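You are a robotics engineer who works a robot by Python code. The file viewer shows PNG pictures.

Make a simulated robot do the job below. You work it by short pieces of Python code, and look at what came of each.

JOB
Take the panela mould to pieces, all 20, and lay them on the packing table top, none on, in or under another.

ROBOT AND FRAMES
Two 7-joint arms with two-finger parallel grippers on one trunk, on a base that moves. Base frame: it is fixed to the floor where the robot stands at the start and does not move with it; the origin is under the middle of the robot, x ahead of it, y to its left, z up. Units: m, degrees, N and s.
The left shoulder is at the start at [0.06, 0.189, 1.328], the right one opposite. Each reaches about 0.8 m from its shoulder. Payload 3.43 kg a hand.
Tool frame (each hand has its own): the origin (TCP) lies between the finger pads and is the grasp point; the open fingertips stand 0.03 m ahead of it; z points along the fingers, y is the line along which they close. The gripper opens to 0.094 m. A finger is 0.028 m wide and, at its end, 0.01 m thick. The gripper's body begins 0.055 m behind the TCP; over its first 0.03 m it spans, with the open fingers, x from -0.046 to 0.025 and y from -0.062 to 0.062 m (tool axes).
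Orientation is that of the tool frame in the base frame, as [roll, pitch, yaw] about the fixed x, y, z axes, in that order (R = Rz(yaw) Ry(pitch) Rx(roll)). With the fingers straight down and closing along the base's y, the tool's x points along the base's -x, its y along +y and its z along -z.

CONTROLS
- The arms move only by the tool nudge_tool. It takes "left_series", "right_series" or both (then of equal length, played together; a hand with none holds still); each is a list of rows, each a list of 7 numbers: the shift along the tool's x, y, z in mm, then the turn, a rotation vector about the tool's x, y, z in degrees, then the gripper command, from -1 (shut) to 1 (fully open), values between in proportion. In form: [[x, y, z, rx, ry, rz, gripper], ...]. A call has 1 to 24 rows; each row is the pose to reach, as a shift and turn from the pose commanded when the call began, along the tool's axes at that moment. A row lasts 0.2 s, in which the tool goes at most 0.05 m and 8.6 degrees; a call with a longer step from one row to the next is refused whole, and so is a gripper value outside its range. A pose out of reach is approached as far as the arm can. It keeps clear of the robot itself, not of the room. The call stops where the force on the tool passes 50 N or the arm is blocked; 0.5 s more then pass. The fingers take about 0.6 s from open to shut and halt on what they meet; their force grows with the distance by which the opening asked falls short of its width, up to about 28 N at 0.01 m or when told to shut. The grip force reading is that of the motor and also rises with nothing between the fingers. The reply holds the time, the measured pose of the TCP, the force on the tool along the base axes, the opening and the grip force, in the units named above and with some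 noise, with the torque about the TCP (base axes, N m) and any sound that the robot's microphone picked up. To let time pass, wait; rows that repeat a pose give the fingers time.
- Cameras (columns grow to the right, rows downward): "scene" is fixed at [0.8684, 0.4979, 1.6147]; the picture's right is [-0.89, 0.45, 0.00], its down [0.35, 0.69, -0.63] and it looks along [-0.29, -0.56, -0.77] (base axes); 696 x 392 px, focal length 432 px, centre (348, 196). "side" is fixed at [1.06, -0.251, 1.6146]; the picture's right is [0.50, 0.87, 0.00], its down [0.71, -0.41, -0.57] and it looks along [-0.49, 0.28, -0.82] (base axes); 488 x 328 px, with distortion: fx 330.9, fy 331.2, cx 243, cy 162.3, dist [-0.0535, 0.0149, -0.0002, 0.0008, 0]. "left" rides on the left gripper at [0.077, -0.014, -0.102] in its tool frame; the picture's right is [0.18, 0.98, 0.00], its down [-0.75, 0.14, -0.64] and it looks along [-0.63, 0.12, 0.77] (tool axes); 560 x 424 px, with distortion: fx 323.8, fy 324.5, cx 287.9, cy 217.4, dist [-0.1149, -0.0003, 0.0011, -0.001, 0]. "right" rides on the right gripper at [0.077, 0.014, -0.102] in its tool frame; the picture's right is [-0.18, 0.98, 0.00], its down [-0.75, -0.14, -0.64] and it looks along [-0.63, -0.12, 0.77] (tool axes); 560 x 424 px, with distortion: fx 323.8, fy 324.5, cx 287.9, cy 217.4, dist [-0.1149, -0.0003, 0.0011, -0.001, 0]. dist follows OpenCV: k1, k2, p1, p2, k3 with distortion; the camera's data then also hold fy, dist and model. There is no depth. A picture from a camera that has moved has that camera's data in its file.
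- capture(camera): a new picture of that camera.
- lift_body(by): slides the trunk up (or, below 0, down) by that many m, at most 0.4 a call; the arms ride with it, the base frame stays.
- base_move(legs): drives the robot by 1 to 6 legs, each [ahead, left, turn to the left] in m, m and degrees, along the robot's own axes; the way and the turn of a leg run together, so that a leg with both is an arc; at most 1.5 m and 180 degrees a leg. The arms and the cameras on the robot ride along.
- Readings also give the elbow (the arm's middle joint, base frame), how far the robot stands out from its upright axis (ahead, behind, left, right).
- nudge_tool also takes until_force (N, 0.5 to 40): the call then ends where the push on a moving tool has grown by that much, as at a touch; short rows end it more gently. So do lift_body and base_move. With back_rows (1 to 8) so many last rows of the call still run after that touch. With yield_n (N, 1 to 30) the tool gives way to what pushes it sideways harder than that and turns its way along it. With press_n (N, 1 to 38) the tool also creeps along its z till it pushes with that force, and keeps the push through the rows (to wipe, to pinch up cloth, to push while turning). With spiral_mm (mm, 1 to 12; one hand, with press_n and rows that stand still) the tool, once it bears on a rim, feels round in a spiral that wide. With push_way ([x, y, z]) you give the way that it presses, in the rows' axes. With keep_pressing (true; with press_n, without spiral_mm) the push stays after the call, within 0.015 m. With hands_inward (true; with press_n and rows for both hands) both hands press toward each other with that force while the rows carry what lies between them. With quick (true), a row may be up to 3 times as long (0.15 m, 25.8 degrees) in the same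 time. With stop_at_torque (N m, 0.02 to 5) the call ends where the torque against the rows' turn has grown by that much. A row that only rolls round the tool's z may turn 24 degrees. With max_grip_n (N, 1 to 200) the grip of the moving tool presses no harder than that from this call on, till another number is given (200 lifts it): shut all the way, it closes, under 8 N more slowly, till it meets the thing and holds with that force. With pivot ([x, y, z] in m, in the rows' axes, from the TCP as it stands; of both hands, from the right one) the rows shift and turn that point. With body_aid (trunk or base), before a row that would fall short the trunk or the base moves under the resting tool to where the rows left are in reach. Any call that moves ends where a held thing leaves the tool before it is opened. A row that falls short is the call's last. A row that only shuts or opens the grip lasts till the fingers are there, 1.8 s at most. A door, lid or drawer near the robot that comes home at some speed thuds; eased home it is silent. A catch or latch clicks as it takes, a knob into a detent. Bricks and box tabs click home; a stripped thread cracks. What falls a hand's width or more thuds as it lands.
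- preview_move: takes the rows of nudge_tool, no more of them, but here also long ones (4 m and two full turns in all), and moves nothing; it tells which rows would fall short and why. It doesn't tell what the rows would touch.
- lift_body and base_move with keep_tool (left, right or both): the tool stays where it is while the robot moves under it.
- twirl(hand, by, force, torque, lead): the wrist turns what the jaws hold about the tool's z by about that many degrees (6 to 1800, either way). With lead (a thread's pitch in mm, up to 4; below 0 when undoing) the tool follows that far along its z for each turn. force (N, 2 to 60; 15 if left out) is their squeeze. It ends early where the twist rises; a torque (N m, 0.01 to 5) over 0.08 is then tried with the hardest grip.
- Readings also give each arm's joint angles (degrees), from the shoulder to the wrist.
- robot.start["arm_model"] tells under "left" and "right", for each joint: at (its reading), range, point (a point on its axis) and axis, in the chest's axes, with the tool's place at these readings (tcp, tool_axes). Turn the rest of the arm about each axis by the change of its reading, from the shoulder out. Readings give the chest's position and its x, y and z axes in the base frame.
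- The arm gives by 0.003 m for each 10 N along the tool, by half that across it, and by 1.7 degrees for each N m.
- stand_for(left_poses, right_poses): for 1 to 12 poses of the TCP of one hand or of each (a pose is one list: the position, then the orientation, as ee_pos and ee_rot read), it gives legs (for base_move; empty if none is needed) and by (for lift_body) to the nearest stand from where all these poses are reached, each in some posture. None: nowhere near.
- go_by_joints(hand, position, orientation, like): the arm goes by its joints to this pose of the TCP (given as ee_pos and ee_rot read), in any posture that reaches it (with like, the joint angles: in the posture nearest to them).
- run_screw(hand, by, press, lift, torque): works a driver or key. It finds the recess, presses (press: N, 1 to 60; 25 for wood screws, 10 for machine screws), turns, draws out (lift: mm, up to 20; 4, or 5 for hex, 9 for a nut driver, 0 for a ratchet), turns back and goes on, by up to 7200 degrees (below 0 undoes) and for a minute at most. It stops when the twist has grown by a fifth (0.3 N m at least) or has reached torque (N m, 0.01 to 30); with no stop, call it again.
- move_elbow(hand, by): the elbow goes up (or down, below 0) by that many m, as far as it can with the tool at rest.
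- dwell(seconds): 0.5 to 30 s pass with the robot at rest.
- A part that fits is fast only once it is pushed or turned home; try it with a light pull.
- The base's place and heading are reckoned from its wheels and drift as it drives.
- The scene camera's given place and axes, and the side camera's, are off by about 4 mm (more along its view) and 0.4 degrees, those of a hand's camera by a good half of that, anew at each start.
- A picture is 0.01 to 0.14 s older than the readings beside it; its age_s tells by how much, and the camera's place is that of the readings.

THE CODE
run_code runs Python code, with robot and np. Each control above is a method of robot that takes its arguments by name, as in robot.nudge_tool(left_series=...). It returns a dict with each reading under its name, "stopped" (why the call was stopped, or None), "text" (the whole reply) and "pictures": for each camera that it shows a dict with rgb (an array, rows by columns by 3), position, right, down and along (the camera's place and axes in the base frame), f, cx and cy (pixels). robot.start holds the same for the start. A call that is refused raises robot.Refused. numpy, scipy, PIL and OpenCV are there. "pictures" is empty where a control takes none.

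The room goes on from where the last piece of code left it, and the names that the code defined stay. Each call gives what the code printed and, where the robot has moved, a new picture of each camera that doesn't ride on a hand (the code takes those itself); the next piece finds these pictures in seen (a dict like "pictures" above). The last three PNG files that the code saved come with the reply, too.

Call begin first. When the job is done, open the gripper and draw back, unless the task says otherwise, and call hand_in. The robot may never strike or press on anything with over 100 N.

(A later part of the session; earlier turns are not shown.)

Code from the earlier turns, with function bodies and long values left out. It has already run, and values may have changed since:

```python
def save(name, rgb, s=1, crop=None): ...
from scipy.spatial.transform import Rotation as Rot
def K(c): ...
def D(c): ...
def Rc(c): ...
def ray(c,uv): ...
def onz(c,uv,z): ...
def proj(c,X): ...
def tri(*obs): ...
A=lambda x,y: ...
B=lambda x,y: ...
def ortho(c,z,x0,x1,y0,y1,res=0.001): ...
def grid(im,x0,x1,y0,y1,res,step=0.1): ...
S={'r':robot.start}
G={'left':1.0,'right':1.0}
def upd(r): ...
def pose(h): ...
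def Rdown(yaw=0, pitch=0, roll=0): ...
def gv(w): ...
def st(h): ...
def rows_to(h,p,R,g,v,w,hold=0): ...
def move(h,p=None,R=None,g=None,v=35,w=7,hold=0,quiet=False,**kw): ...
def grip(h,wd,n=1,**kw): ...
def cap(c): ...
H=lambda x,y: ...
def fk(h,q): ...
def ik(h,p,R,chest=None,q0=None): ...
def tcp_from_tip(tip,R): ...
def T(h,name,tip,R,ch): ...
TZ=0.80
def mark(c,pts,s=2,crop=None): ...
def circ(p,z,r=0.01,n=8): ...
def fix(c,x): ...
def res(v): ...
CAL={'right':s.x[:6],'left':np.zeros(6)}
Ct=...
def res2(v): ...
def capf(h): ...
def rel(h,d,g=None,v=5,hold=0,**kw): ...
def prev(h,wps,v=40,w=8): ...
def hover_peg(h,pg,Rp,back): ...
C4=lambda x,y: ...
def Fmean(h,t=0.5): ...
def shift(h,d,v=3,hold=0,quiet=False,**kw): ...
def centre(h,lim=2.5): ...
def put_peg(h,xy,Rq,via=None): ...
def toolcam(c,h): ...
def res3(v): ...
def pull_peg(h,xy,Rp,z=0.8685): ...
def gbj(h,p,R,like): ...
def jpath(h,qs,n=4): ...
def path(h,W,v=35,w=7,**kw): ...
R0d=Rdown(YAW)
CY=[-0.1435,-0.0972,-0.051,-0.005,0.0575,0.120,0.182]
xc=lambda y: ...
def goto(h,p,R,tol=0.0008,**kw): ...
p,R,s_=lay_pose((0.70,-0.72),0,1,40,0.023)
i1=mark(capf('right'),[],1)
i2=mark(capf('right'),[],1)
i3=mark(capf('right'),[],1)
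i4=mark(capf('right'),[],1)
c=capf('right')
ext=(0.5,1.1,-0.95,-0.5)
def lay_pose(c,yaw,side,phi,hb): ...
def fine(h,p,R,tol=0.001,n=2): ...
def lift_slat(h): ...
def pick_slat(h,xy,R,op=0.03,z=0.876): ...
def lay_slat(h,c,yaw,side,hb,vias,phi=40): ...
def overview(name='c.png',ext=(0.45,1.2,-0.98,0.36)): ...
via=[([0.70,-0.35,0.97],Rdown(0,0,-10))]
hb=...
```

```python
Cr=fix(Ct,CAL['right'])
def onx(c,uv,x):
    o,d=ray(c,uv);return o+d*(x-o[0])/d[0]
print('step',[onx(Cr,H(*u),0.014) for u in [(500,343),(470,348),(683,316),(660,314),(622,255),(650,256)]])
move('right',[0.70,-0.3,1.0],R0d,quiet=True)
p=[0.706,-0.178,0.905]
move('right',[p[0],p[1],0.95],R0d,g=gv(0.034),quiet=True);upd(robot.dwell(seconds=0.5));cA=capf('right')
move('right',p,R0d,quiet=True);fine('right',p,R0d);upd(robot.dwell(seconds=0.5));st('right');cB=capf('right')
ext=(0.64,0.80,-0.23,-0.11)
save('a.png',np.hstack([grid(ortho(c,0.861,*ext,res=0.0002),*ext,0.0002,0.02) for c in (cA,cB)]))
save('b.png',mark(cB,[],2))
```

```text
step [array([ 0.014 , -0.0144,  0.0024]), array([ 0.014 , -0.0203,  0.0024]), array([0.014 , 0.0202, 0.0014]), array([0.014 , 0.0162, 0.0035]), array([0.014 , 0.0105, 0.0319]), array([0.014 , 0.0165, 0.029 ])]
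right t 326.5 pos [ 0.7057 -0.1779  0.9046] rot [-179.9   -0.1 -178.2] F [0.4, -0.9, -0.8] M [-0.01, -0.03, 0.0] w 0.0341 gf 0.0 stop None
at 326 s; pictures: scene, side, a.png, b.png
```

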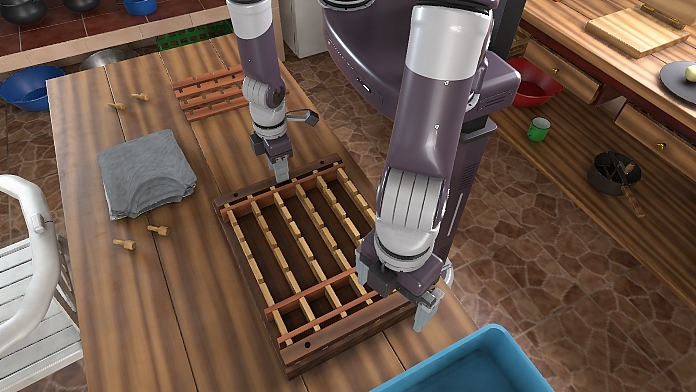

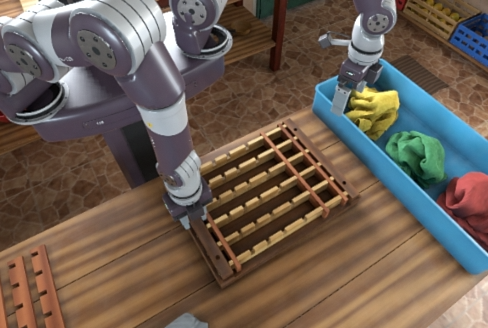

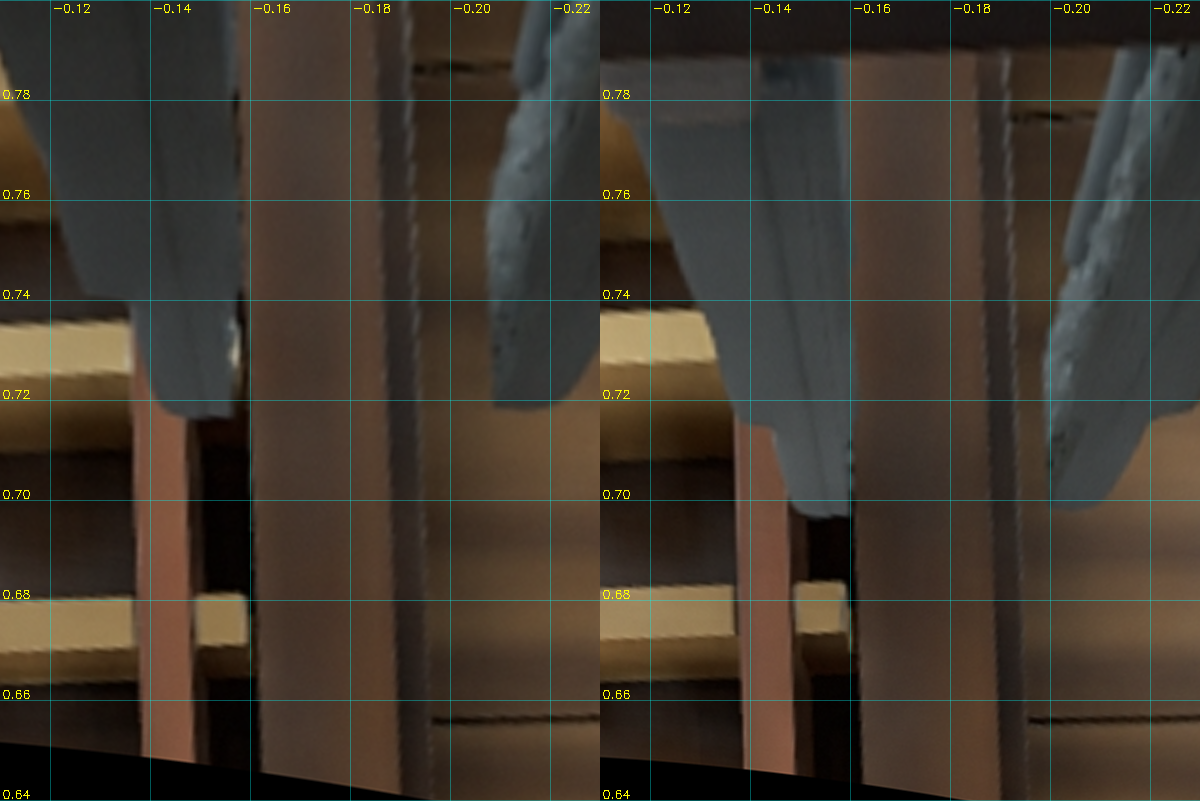

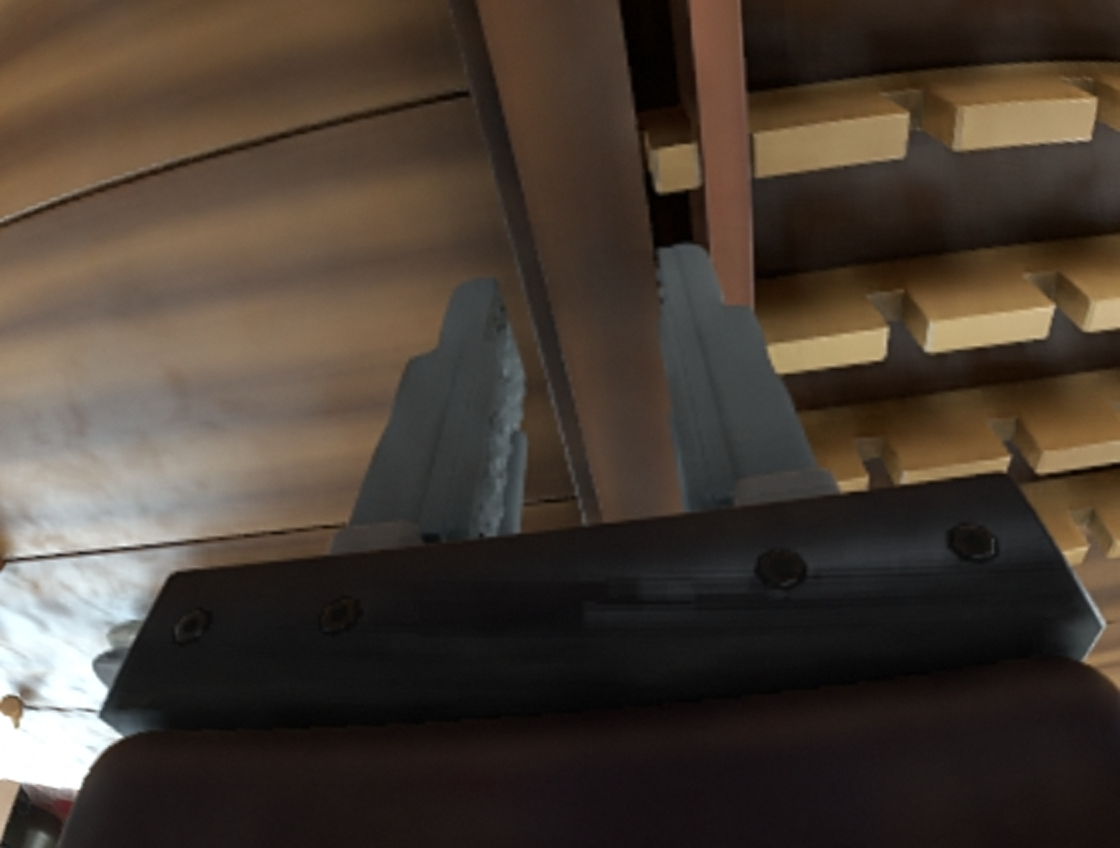

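```python
shift('right',[0,0.0012,0],quiet=True)
r=shift('right',[0,0,0.879-pose('right')[0][2]],v=2,until_force=3)
save('a.png',mark(capf('right'),[],2))
if not r['stopped']:
    zg=pose('right')[0][2]
    grip('right',0);centre('right',2.0)
    r=shift('right',[0,0,0.02],v=2,until_force=8)
    if not r['stopped']: r=shift('right',[0,0,0.05],v=6,until_force=8)
    save('b.png',mark(capf('right'),[],2))
```

```text
right t 330.3 pos [ 0.7051 -0.1785  0.8777] rot [-179.8   -0.1 -178.2] F [0.1, 0.2, 0.0] M [0.0, 0.05, -0.02] w 0.0341 gf 0.2 stop None
  side force -0.1 [-0.1 -0.1  0.3] w 0.026
right t 333.9 pos [ 0.7051 -0.179   0.8976] rot [-179.8   -0.1 -178.2] F [0.3, 0.3, -1.3] M [-0.02, -0.03, 0.0] w 0.026 gf 28.3 stop None
right t 336.4 pos [ 0.7033 -0.1782  0.9464] rot [-179.8   -0.2 -178.2] F [0.1, 0.2, -0.2] M [0.0, -0.03, 0.01] w 0.026 gf 28.0 stop None
at 336 s; pictures: scene, side, a.png, b.png
```

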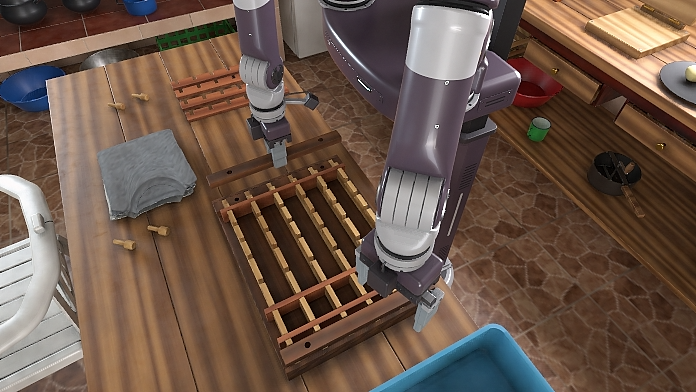

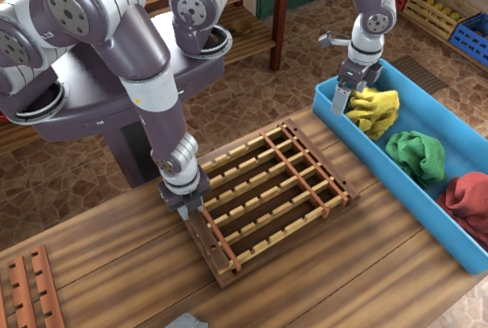

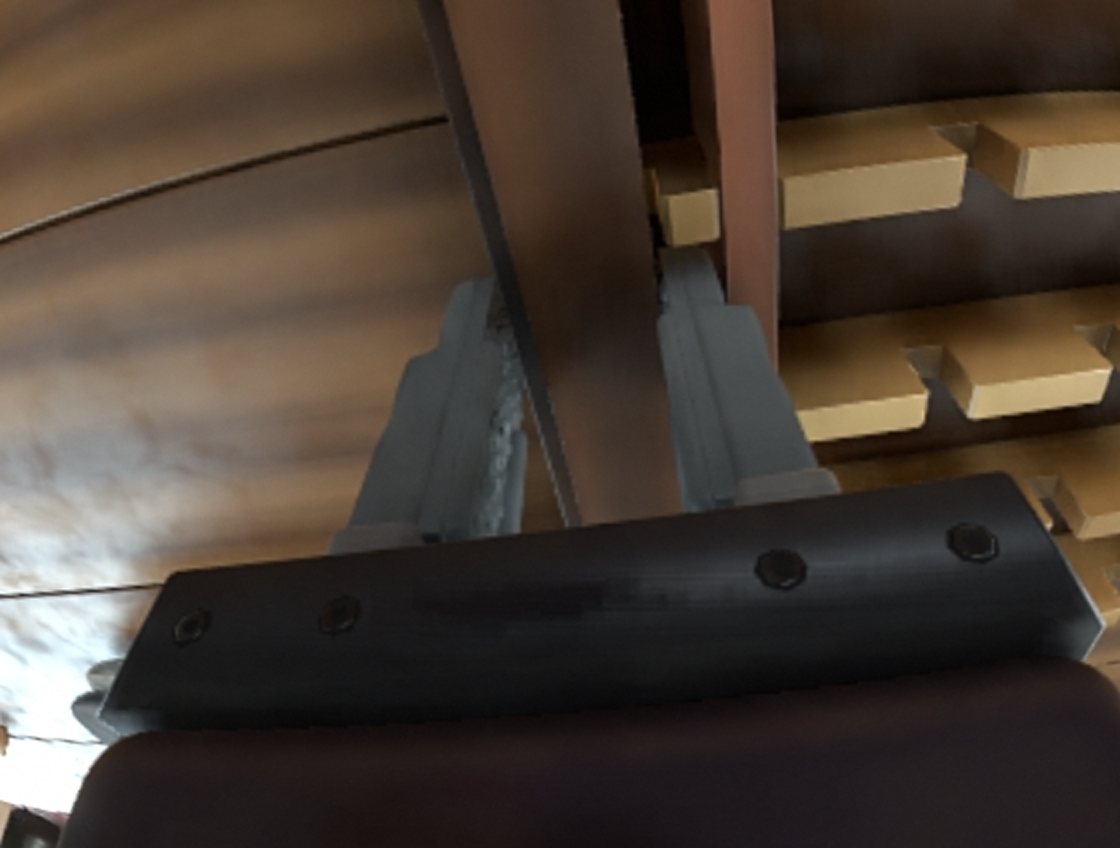

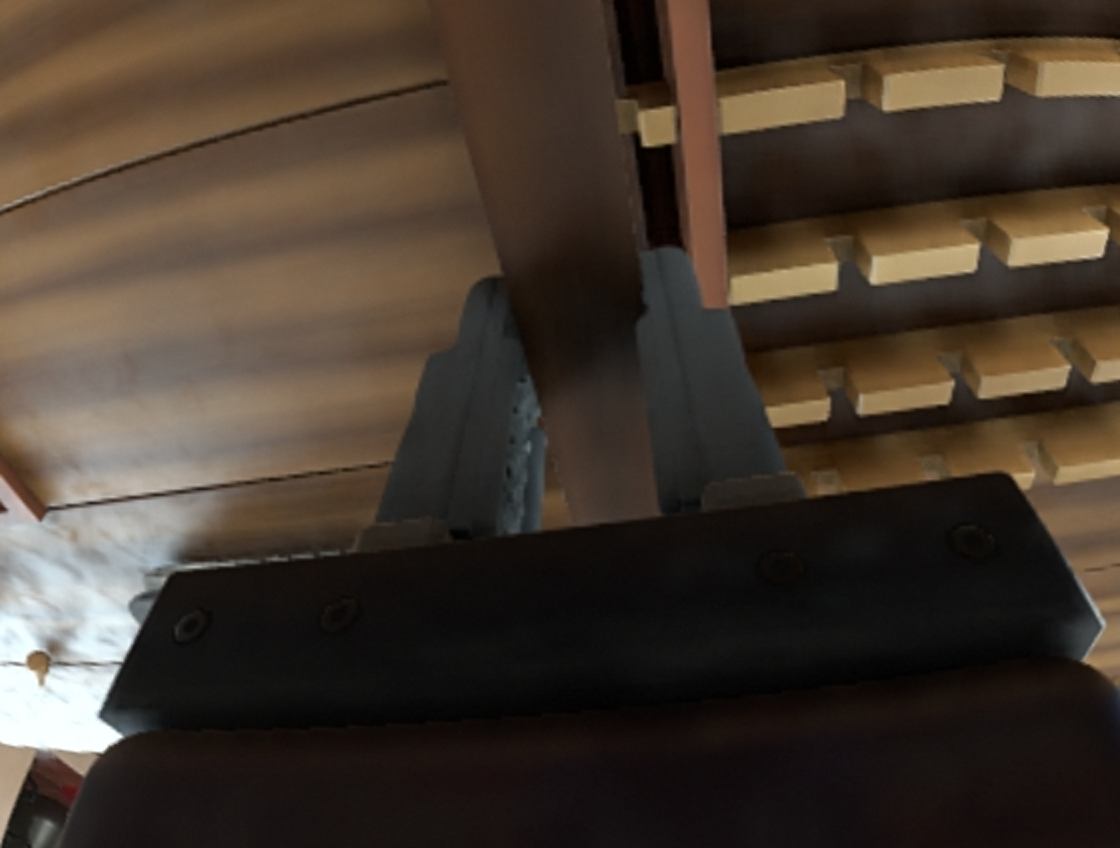

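```python
def put_bar(h,xy,R,zexp):
    move(h,[xy[0],xy[1],0.95],R,quiet=True)
    p=[xy[0],xy[1],zexp+0.012];move(h,p,R,v=20,quiet=True);fine(h,p,R)
    r=shift(h,[0,0,-0.018],v=1.5,until_force=3,quiet=True)
    e=pose(h)[0][2]-zexp;print('touch',e)
    if abs(e)>0.005 or not r['stopped']: return False
    grip(h,0.038,n=3);shift(h,[0,0,0.03],v=6,quiet=True);shift(h,[0,0,0.09],v=25);return True
ok=put_bar('right',(0.695,-0.305),Rdown(0),0.834);print(ok)
if ok:
    hb=pick_slat('right',(xc(CY[0]),CY[0]),R0d,op=0.022);print(hb)
    if hb: print(lay_slat('right',(0.70,-0.495),0,1,hb,via))
overview()
```

```text
right t 343.1 pos [ 0.6961 -0.3033  0.8313] rot [-180.    -0.1 -179.8] F [-0.5, 0.8, -0.6] M [0.01, 0.0, -0.03] w 0.026 gf 27.8 stop stopped in row 12 (right hand): the force on the tool changed by as much as was asked; the commanded pose now lies on the row's line, as far along as the tool got
touch -0.0026999999999999247
right t 346.6 pos [ 0.6974 -0.3053  0.9501] rot [-179.9   -0.1 -179.8] F [0.1, 0.9, 0.3] M [0.0, 0.04, -0.01] w 0.0381 gf 0.0 stop None
True
right t 350.0 pos [ 0.7034 -0.1431  0.9048] rot [ 179.9    0.2 -178.3] F [-0.9, -0.5, -0.2] M [-0.02, -0.03, 0.02] w 0.0224 gf 0.0 stop None
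right t 352.1 pos [ 0.7021 -0.1437  0.8756] rot [ 179.9    0.2 -178.3] F [-0.5, -0.3, 0.1] M [0.0, 0.02, 0.01] w 0.0224 gf 0.0 stop None
  side force -0.0 [0.4 0.  0.2] w 0.0091
  side force 1.0 [-1.8  0.9 -0.8] w 0.0091
right t 357.5 pos [ 0.7033 -0.1438  0.9052] rot [ 180.     0.1 -178.2] F [-0.7, 0.7, 0.4] M [0.03, -0.01, 0.01] w 0.0091 gf 27.8 stop None
right t 360.2 pos [ 0.7031 -0.1447  0.9639] rot [ 180.     0.1 -178.2] F [-0.2, 1.1, -0.1] M [-0.02, -0.03, 0.0] w 0.0091 gf 28.2 stop None
0.01660000000000006
every row is in reach
right t 367.1 pos [ 0.7001 -0.4871  0.8404] rot [-140.     0.   179.9] F [-0.4, -0.2, -0.6] M [-0.02, 0.01, 0.0] w 0.0091 gf 27.9 stop stopped in row 11 (right hand): the force on the tool changed by as much as was asked; the commanded pose now lies on the row's line, as far along as the tool got
touch offset [ 0.0001 -0.0007  0.0015] [-3.6, 45.8, 66.9, 71.6, -91.6, 39.9, 96.8]
right t 374.2 pos [ 0.698  -0.4274  0.9403] rot [-140.     0.1  179.9] F [-0.2, 0.2, -0.6] M [0.02, 0.0, 0.02] w 0.017 gf 0.1 stop None
True
at 374 s; pictures: scene, side, a.png, c.png
```

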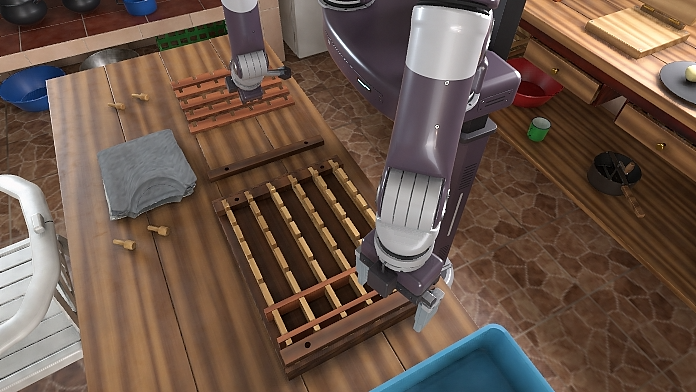

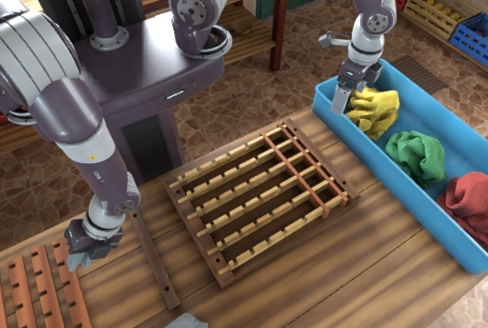

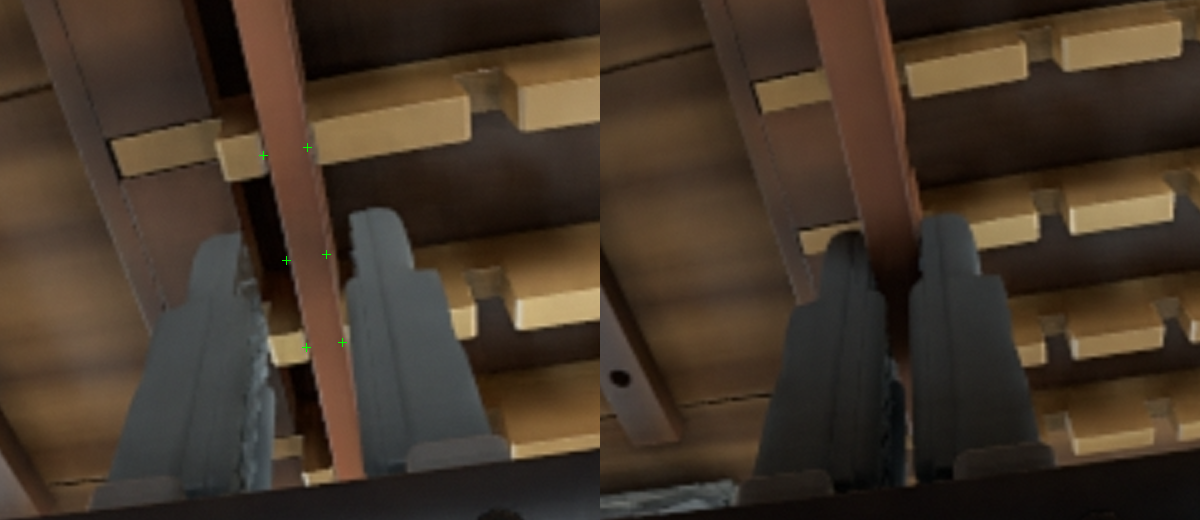

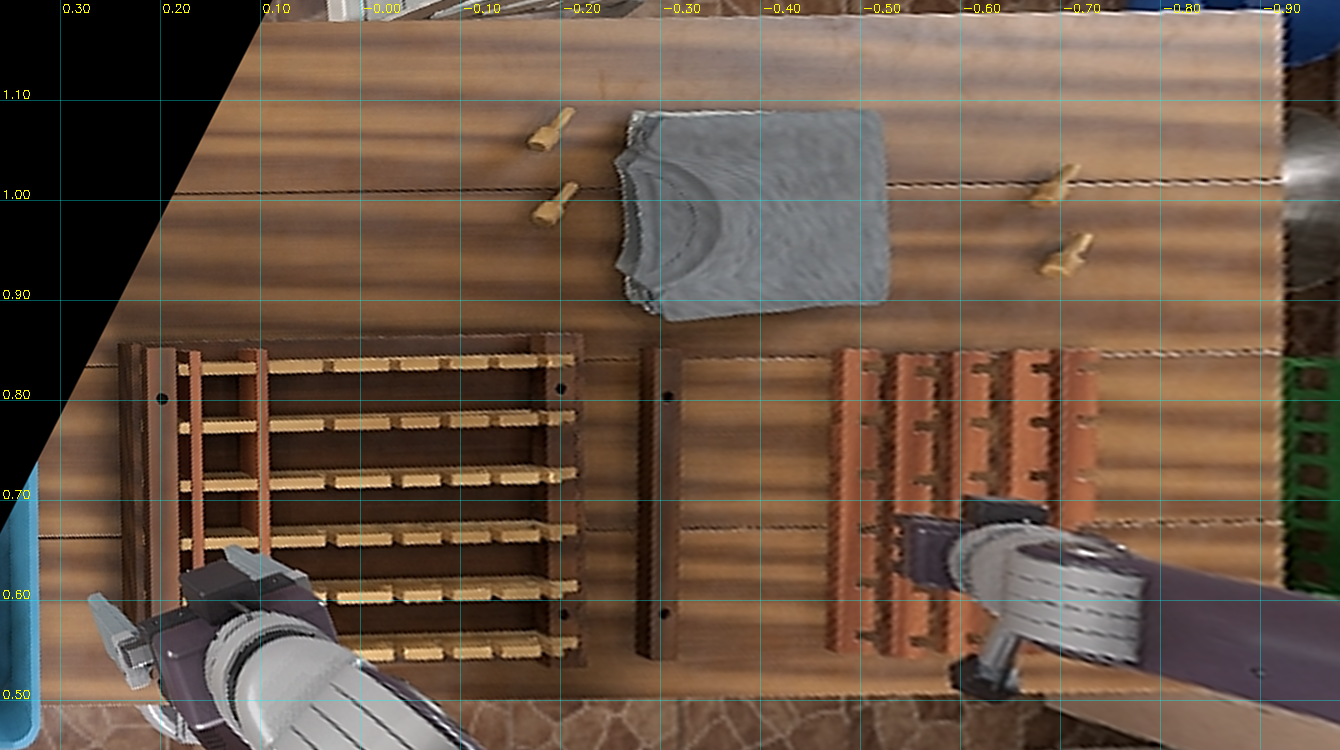

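```python
move('right',[0.64,-0.74,1.05],Rdown(-20,0))
move('left',[0.70,0.15,1.0],R0d,quiet=True)
hb=pick_slat('left',(0.695,0.118),R0d);print(hb)
viaL=[([0.72,-0.1,0.98],Rdown(0,0,-10))]
if hb: print(lay_slat('left',(0.70,-0.438),0,1,hb,viaL))
overview()
```

```text
right t 377.2 pos [ 0.6413 -0.742   1.0483] rot [-179.9   -0.1  160.2] F [0.7, -0.3, 0.5] M [0.0, -0.01, 0.01] w 0.017 gf 0.1 stop None
left t 380.2 pos [0.6945 0.1167 0.9462] rot [-179.9   -0.5 -178.3] F [0.4, 0.4, -0.8] M [-0.01, -0.03, -0.02] w 0.0299 gf 0.1 stop None
  short by 0.004047221268969524
left t 381.1 pos [0.6948 0.1186 0.9057] rot [-179.9    0.4 -178.4] F [1.0, -0.2, 0.2] M [-0.02, -0.02, 0.02] w 0.0299 gf 0.0 stop None
left t 383.0 pos [0.6943 0.1192 0.8774] rot [-179.9    0.4 -178.3] F [0.5, -0.3, -0.1] M [-0.03, -0.01, 0.05] w 0.0299 gf 0.2 stop None
  side force -1.9 [-1.  -1.9 -1.2] w 0.009
  side force -3.2 [-0.9 -3.2 -1.8] w 0.009
  side force -2.1 [-0.6 -2.1 -0.6] w 0.009
  side force -0.5 [-0.4 -0.5 -1. ] w 0.009
left t 390.0 pos [0.6952 0.1183 0.9044] rot [-179.9    0.3 -178.4] F [0.2, -0.5, -0.6] M [-0.04, 0.0, 0.0] w 0.009 gf 28.0 stop None
left t 392.9 pos [0.6947 0.118  0.9625] rot [-179.9    0.3 -178.4] F [0.8, -0.2, -1.1] M [-0.02, -0.01, 0.0] w 0.009 gf 27.9 stop None
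0.018399999999999972
every row is in reach
left t 402.9 pos [ 0.7    -0.429   0.8393] rot [-140.     0.3 -179.9] F [-0.7, -0.2, 0.0] M [0.03, -0.03, 0.03] w 0.009 gf 28.1 stop stopped in row 10 (left hand): the force on the tool changed by as much as was asked; the commanded pose now lies on the row's line, as far along as the tool got
touch offset [ 0.     -0.0008 -0.001 ] [-49.0, 55.9, 72.9, 21.4, 95.9, 24.9, -40.2]
left t 409.9 pos [ 0.7004 -0.3686  0.9413] rot [-140.2    0.2 -179.9] F [0.2, -0.1, -0.6] M [0.02, 0.01, -0.04] w 0.0171 gf 0.1 stop None
True
at 410 s; pictures: scene, side, a.png, c.png
```

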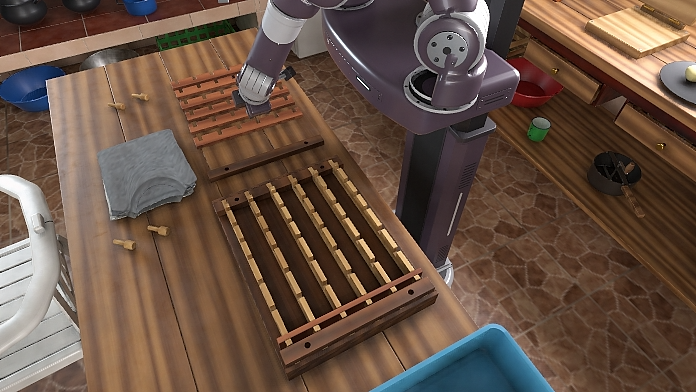

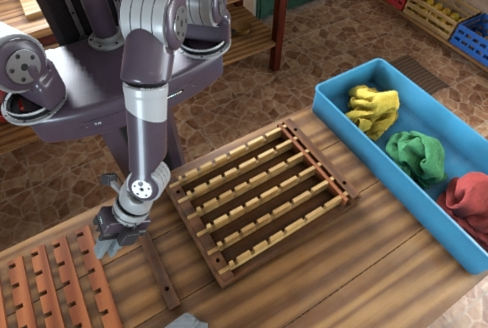

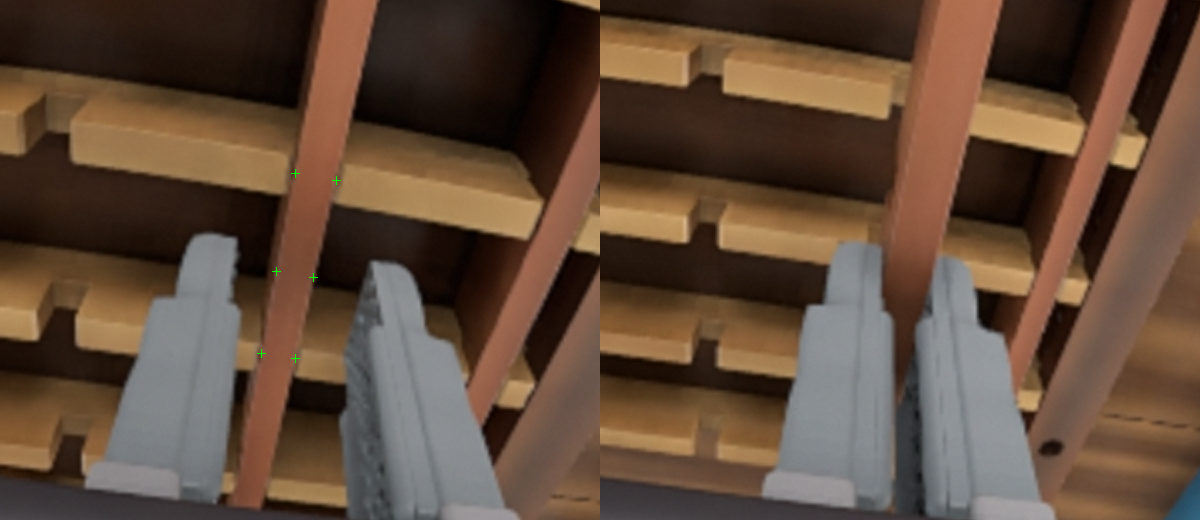

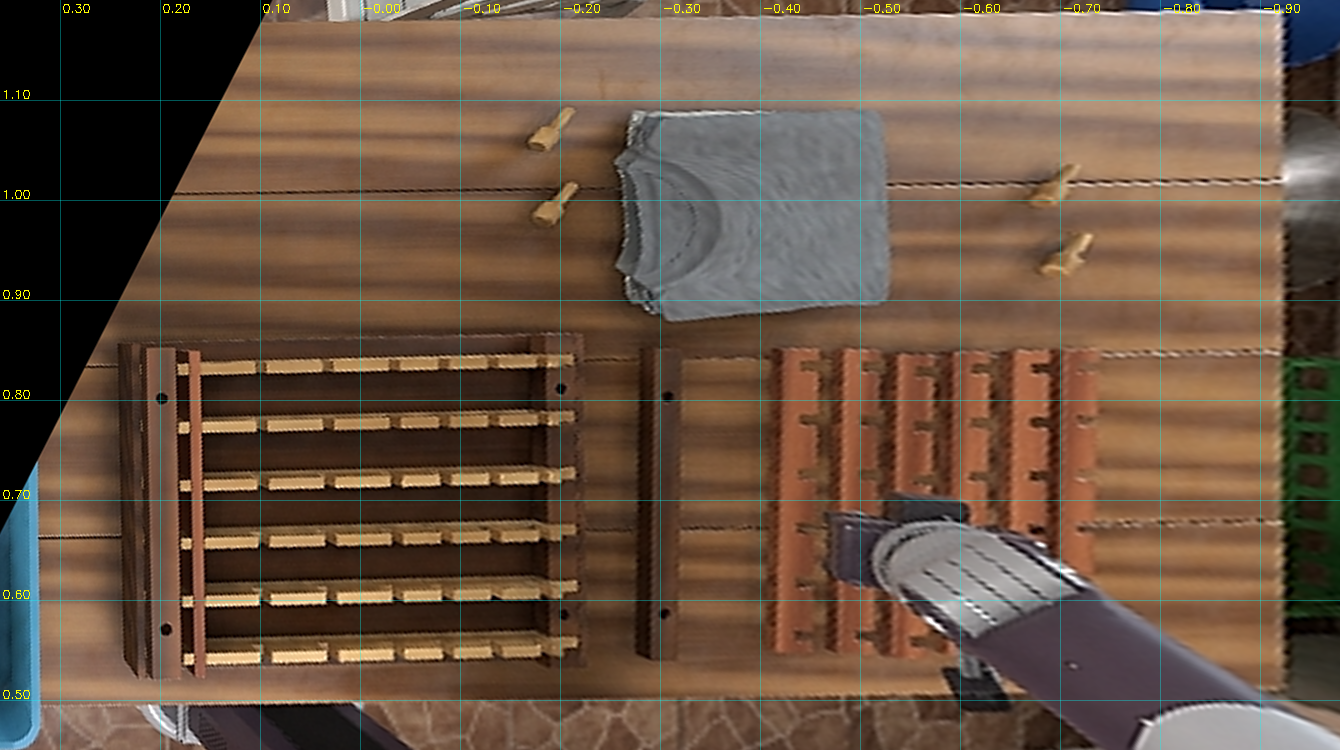

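```python
move('left',[0.72,-0.1,1.0],Rdown(0,0,-10),quiet=True)
p=[0.693,0.2125,0.905]
move('left',[p[0],p[1],0.98],R0d,g=gv(0.034),quiet=True)
move('left',p,R0d,v=20,quiet=True);fine('left',p,R0d);upd(robot.dwell(seconds=0.5));st('left');cB=capf('left')
ext=(0.63,0.79,0.14,0.27)
save('a.png',grid(ortho(cB,0.861,*ext,res=0.0002),*ext,0.0002,0.02))
save('b.png',mark(cB,[],2));print(S['r']['left_joint angles'])
```

```text
left t 418.0 pos [0.6922 0.212  0.9035] rot [-179.8   -0.7 -177.8] F [0.1, 0.2, 0.1] M [-0.01, 0.02, 0.03] w 0.0339 gf 0.1 stop None
[38.9, 32.8, 52.6, 84.4, -1.5, 10.8, -35.2]
at 418 s; pictures: scene, side, a.png, b.png
```

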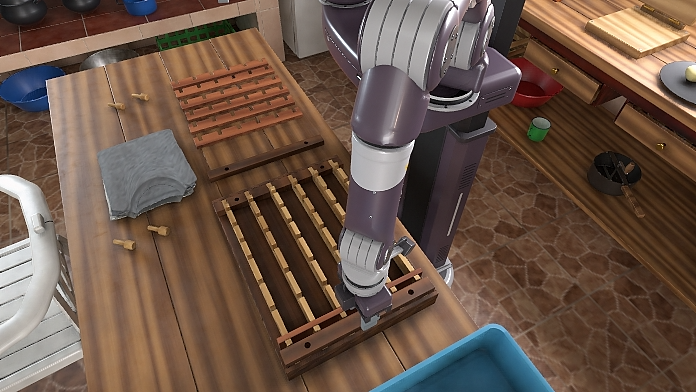

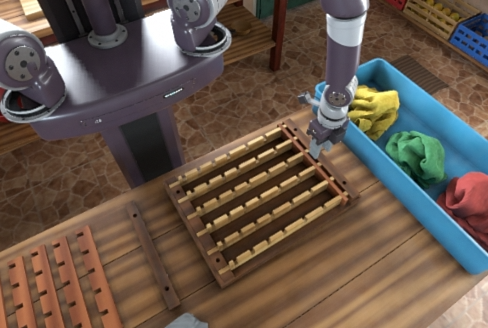

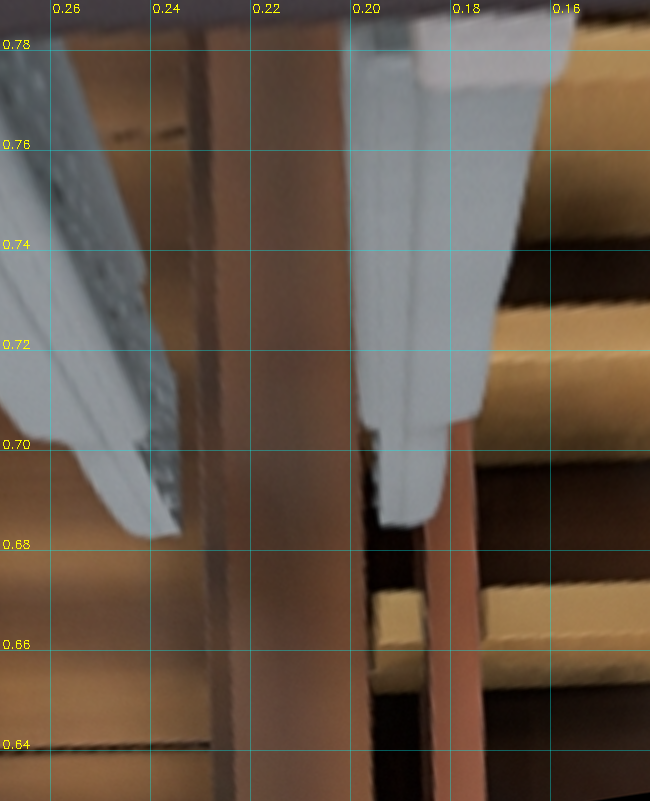

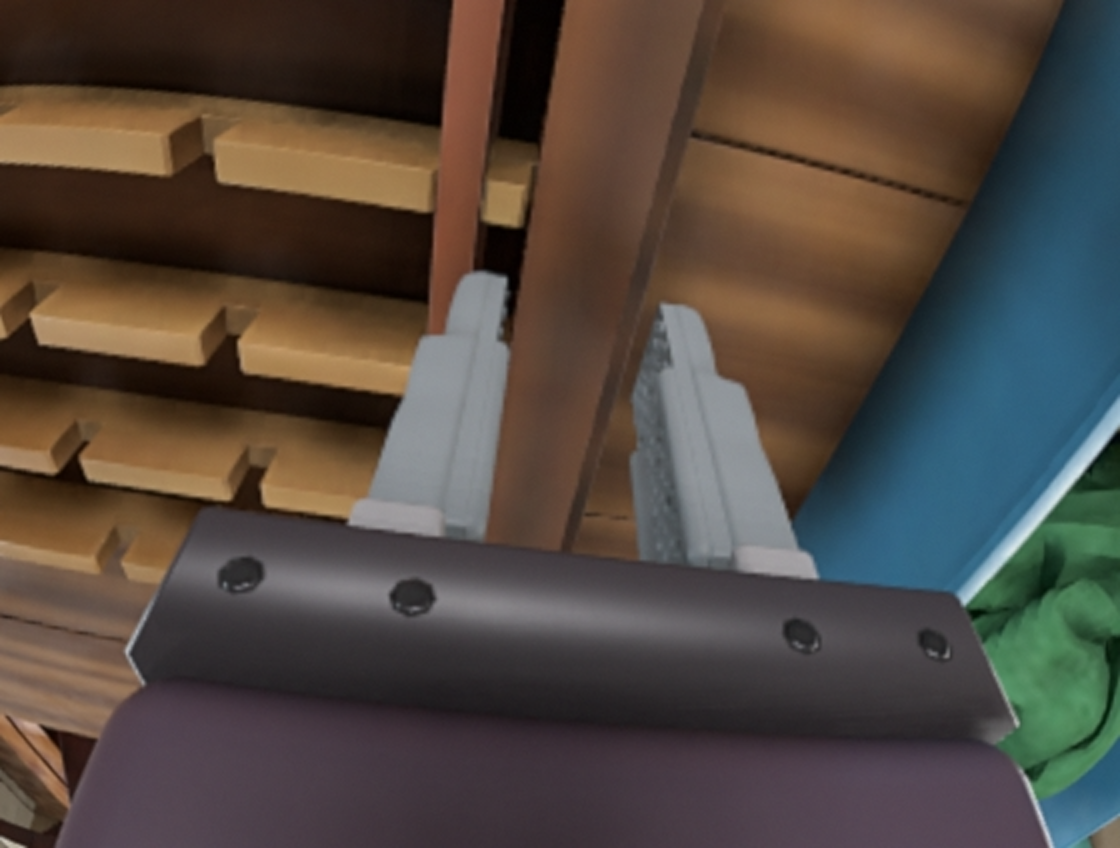

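```python
move('left',[0.693,0.2137,0.90],R0d)
r=shift('left',[0,0,0.880-pose('left')[0][2]],v=2,until_force=3)
save('a.png',mark(capf('left'),[],2));ok=False
if not r['stopped']:
    zg=pose('left')[0][2]
    grip('left',0);centre('left',2.0)
    r=shift('left',[0,0,0.02],v=2,until_force=8)
    if not r['stopped']: r=shift('left',[0,0,0.06],v=6,until_force=8)
    save('b.png',mark(capf('left'),[],2))
    if not r['stopped'] and S['r']['left_grip_width']>0.023:
        r=prev('left',[([0.72,0,0.98],Rdown(0)),([0.695,-0.248,0.95],Rdown(0)),([0.695,-0.248,0.83],Rdown(0))])
        if 'every row' in r['text']:
            move('left',[0.72,0,0.98],Rdown(0),quiet=True)
            ok=put_bar('left',(0.695,-0.248),Rdown(0),zg-0.0464)
print(ok);overview()
```

```text
left t 418.7 pos [0.6932 0.2133 0.9003] rot [ 179.8    0.1 -178.3] F [-0.3, 0.9, 0.7] M [0.0, -0.02, 0.02] w 0.0339 gf 0.2 stop None
left t 420.6 pos [0.6938 0.2134 0.8921] rot [ 179.9    0.1 -178.3] F [0.9, -0.5, -0.5] M [-0.01, 0.0, -0.01] w 0.0339 gf 0.1 stop stopped in row 7 (left hand): the force on the tool changed by as much as was asked; the commanded pose now lies on the row's line, as far along as the tool got
False
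at 421 s; pictures: scene, side, a.png, c.png
```

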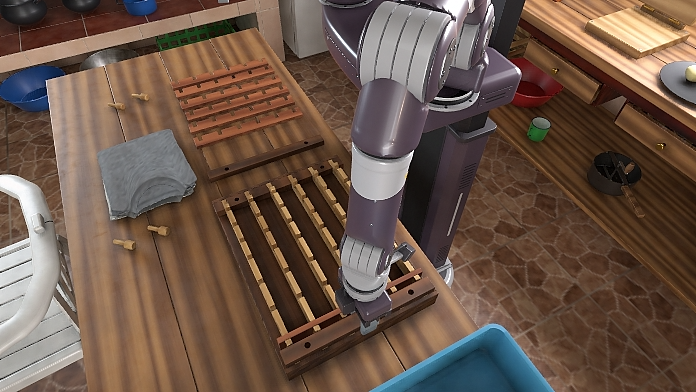

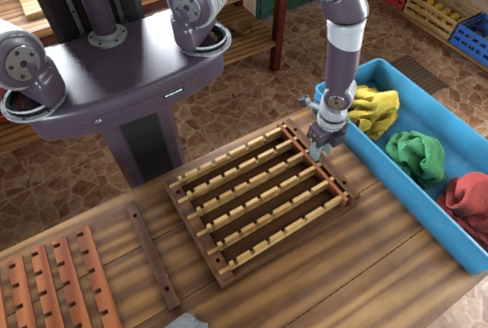

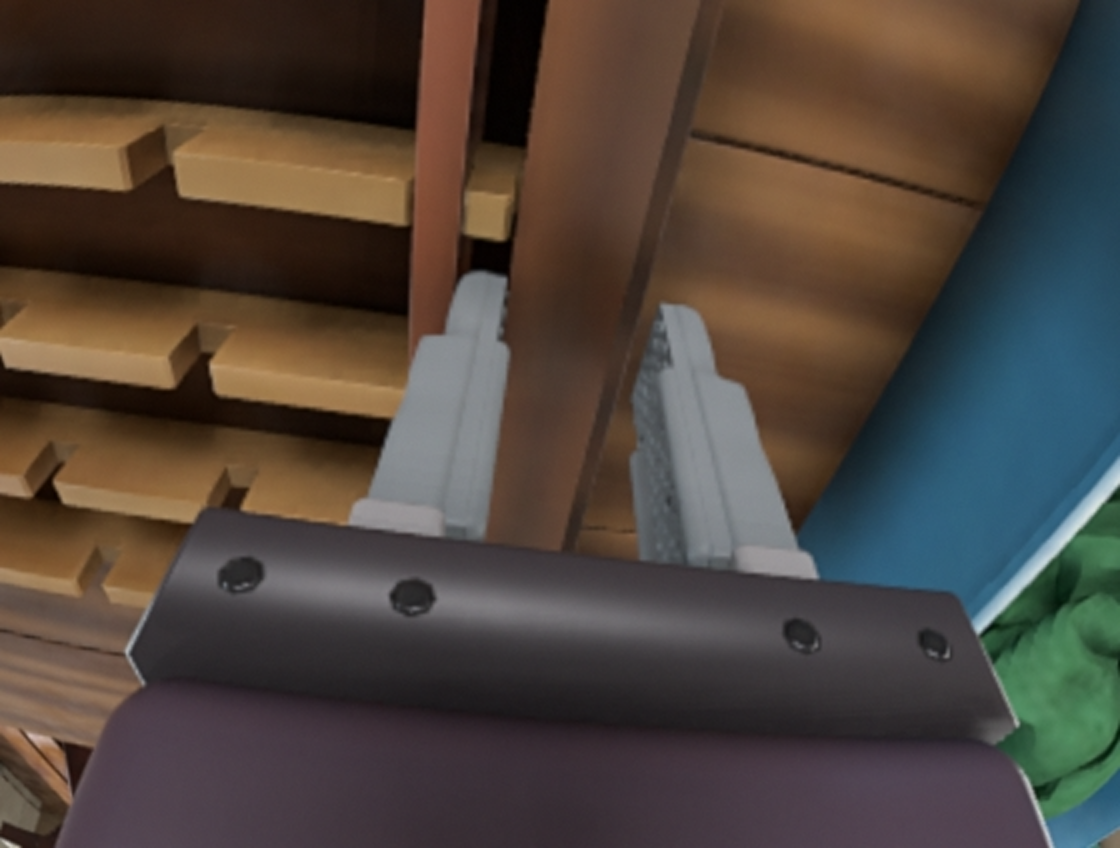

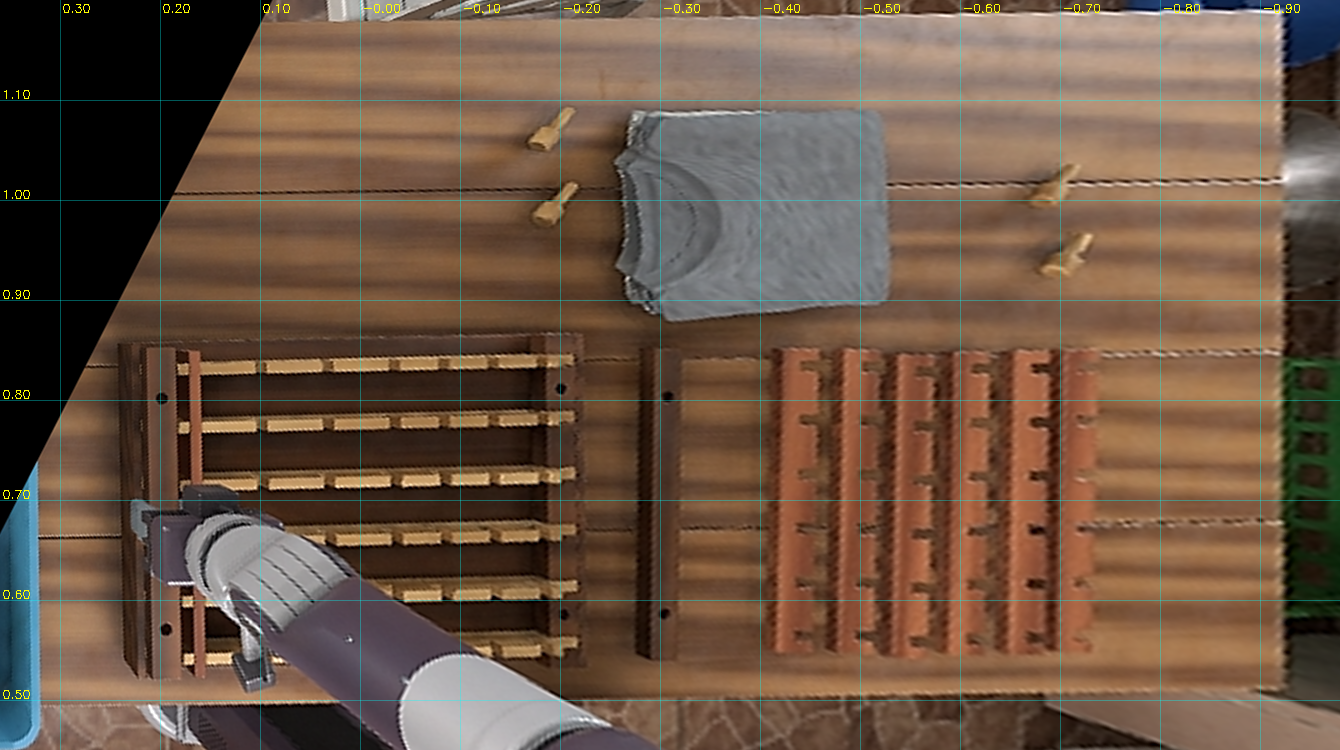

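```python
shift('left',[0,0.001,0.003],quiet=True)
r=shift('left',[0,0,0.880-pose('left')[0][2]],v=1.5,until_force=3)
save('a.png',mark(capf('left'),[],5,(200,80,380,240)))
```

```text
left t 422.6 pos [0.6924 0.215  0.8921] rot [ 179.9    0.1 -178.3] F [0.4, -0.1, 1.2] M [0.0, -0.02, -0.02] w 0.0339 gf 0.0 stop stopped in row 4 (left hand): the force on the tool changed by as much as was asked; the commanded pose now lies on the row's line, as far along as the tool got
at 423 s; pictures: scene, side, a.png
```

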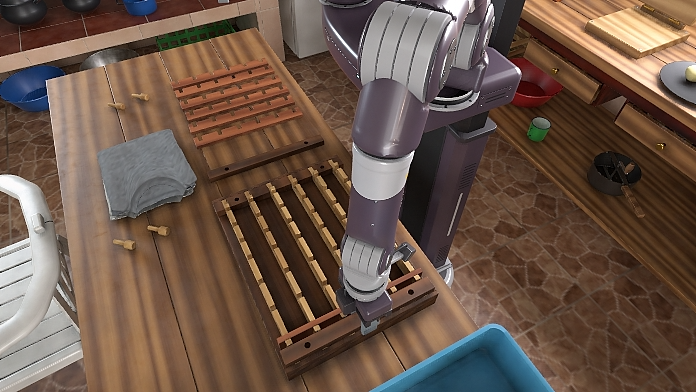

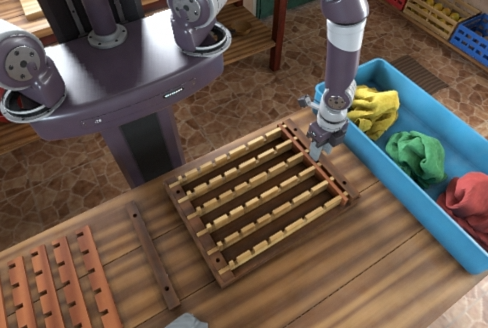

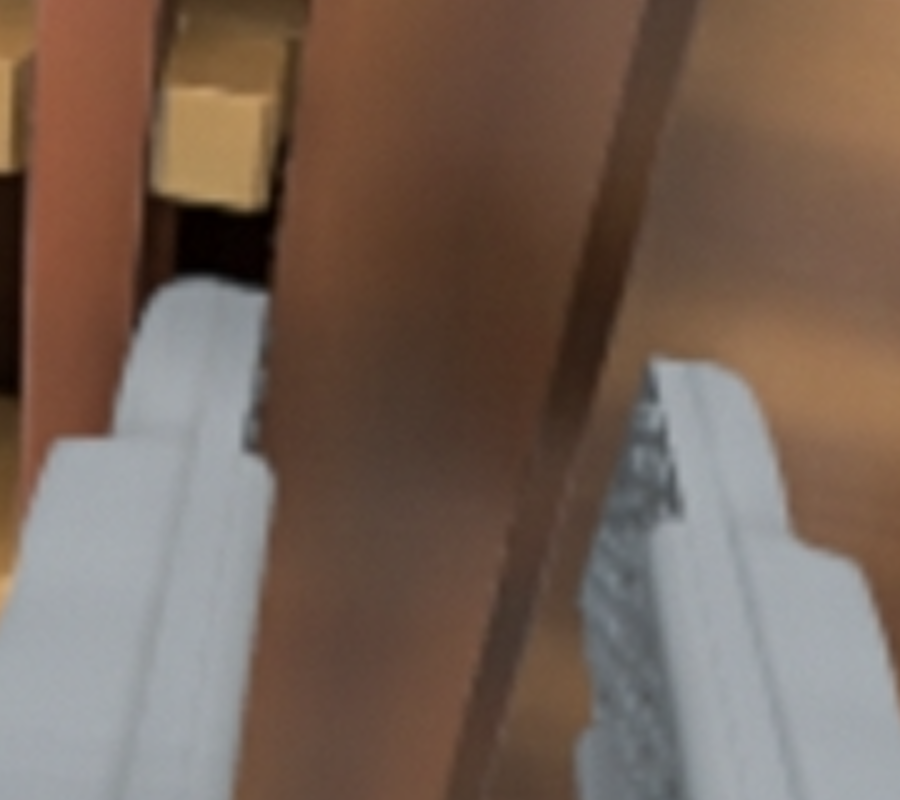

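```python
shift('left',[0,0,0.004],quiet=True)
shift('left',[0,-0.0026,0],hold=1)
r=shift('left',[0,0,0.880-pose('left')[0][2]],v=1.5,until_force=3)
save('a.png',mark(capf('left'),[],5,(200,80,380,240)))
```

```text
left t 424.1 pos [0.6927 0.2136 0.8955] rot [ 179.8    0.1 -178.3] F [-0.5, 0.0, 0.5] M [0.0, -0.02, -0.01] w 0.0339 gf 0.1 stop None
left t 425.3 pos [0.694  0.2132 0.8937] rot [ 179.8    0.1 -178.3] F [-0.6, 0.6, -0.2] M [0.02, -0.01, 0.0] w 0.0339 gf 0.1 stop stopped in row 3 (left hand): the force on the tool changed by as much as was asked; the commanded pose now lies on the row's line, as far along as the tool got
at 425 s; pictures: scene, side, a.png
```

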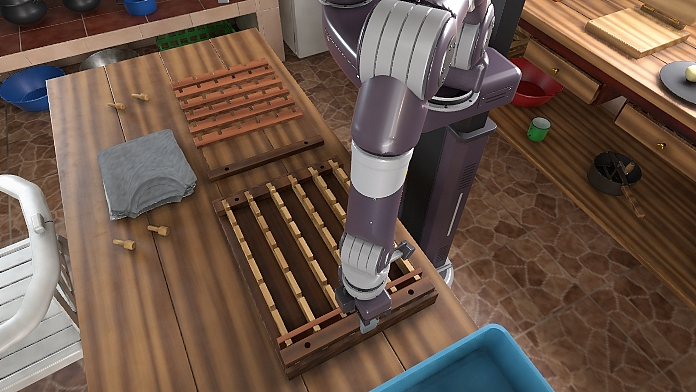

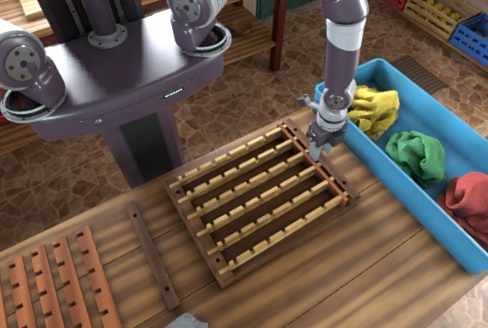

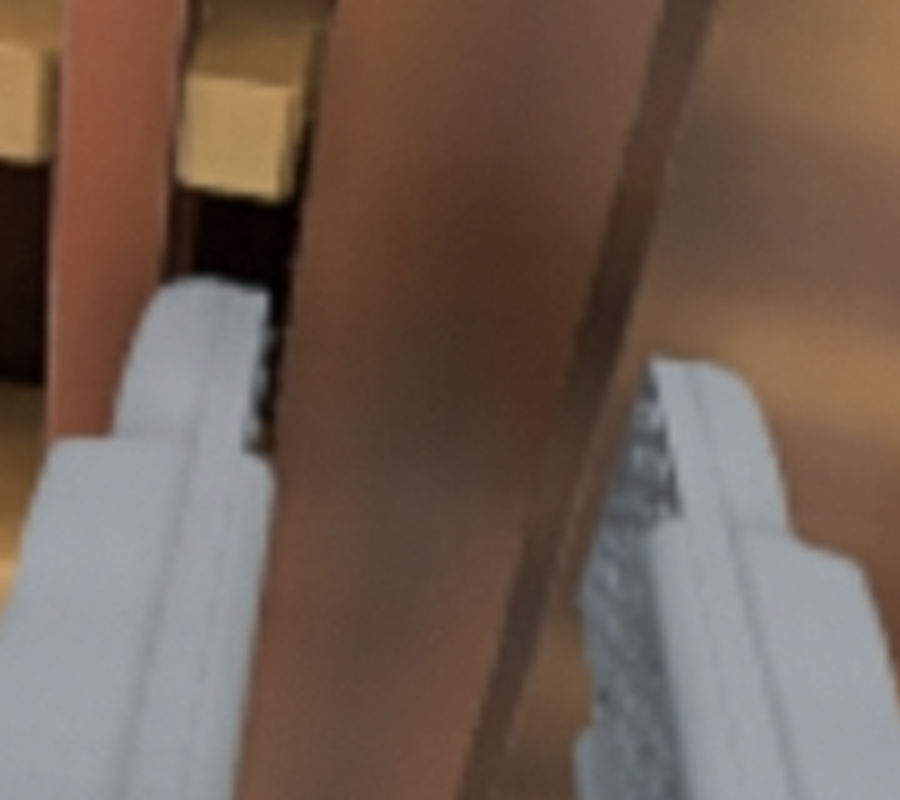

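```python
shift('left',[0,0,0.012],quiet=True)
grip('left',0.003,n=2)
move('left',[0.693,0.212,0.90],R0d)
r=shift('left',[0,0,-0.012],v=1.5,until_force=3)
p0,R0=pose('left');d=R0.inv().apply([-0.00018,0.006,0])*1000
r=upd(robot.nudge_tool(left_series=[[0,0,0,0,0,0,G['left']]]*3+[[float(x) for x in d*k/6]+[0,0,0,G['left']] for k in range(1,7)],press_n=5));st('left')
shift('left',[0,0,0.014],quiet=True)
grip('left',0.036,n=2);upd(robot.dwell(seconds=0.5));st('left');cB=capf('left')
ext=(0.63,0.79,0.14,0.27)
save('a.png',grid(ortho(cB,0.862,*ext,res=0.0002),*ext,0.0002,0.02))
save('b.png',mark(cB,[],2))
```

```text
left t 427.9 pos [0.6932 0.2134 0.8999] rot [ 179.9    0.2 -178.3] F [0.0, 0.3, -0.9] M [0.01, -0.01, 0.03] w 0.0023 gf 0.1 stop None
left t 429.9 pos [0.6934 0.2143 0.8926] rot [ 179.9    0.2 -178.3] F [-0.2, -0.6, -0.3] M [-0.02, -0.04, -0.02] w 0.0023 gf 0.0 stop stopped in row 8 (left hand): the force on the tool changed by as much as was asked; the commanded pose now lies on the row's line, as far along as the tool got
left t 432.1 pos [0.6931 0.2183 0.8919] rot [-179.9    0.  -178.2] F [1.5, -3.3, 6.5] M [-0.1, 0.02, -0.02] w 0.0027 gf 0.8 stop None
left t 434.6 pos [0.6933 0.2193 0.904 ] rot [ 180.     0.1 -178.2] F [0.6, 0.5, 0.1] M [0.01, 0.03, -0.02] w 0.0359 gf 0.0 stop None
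at 435 s; pictures: scene, side, a.png, b.png
```

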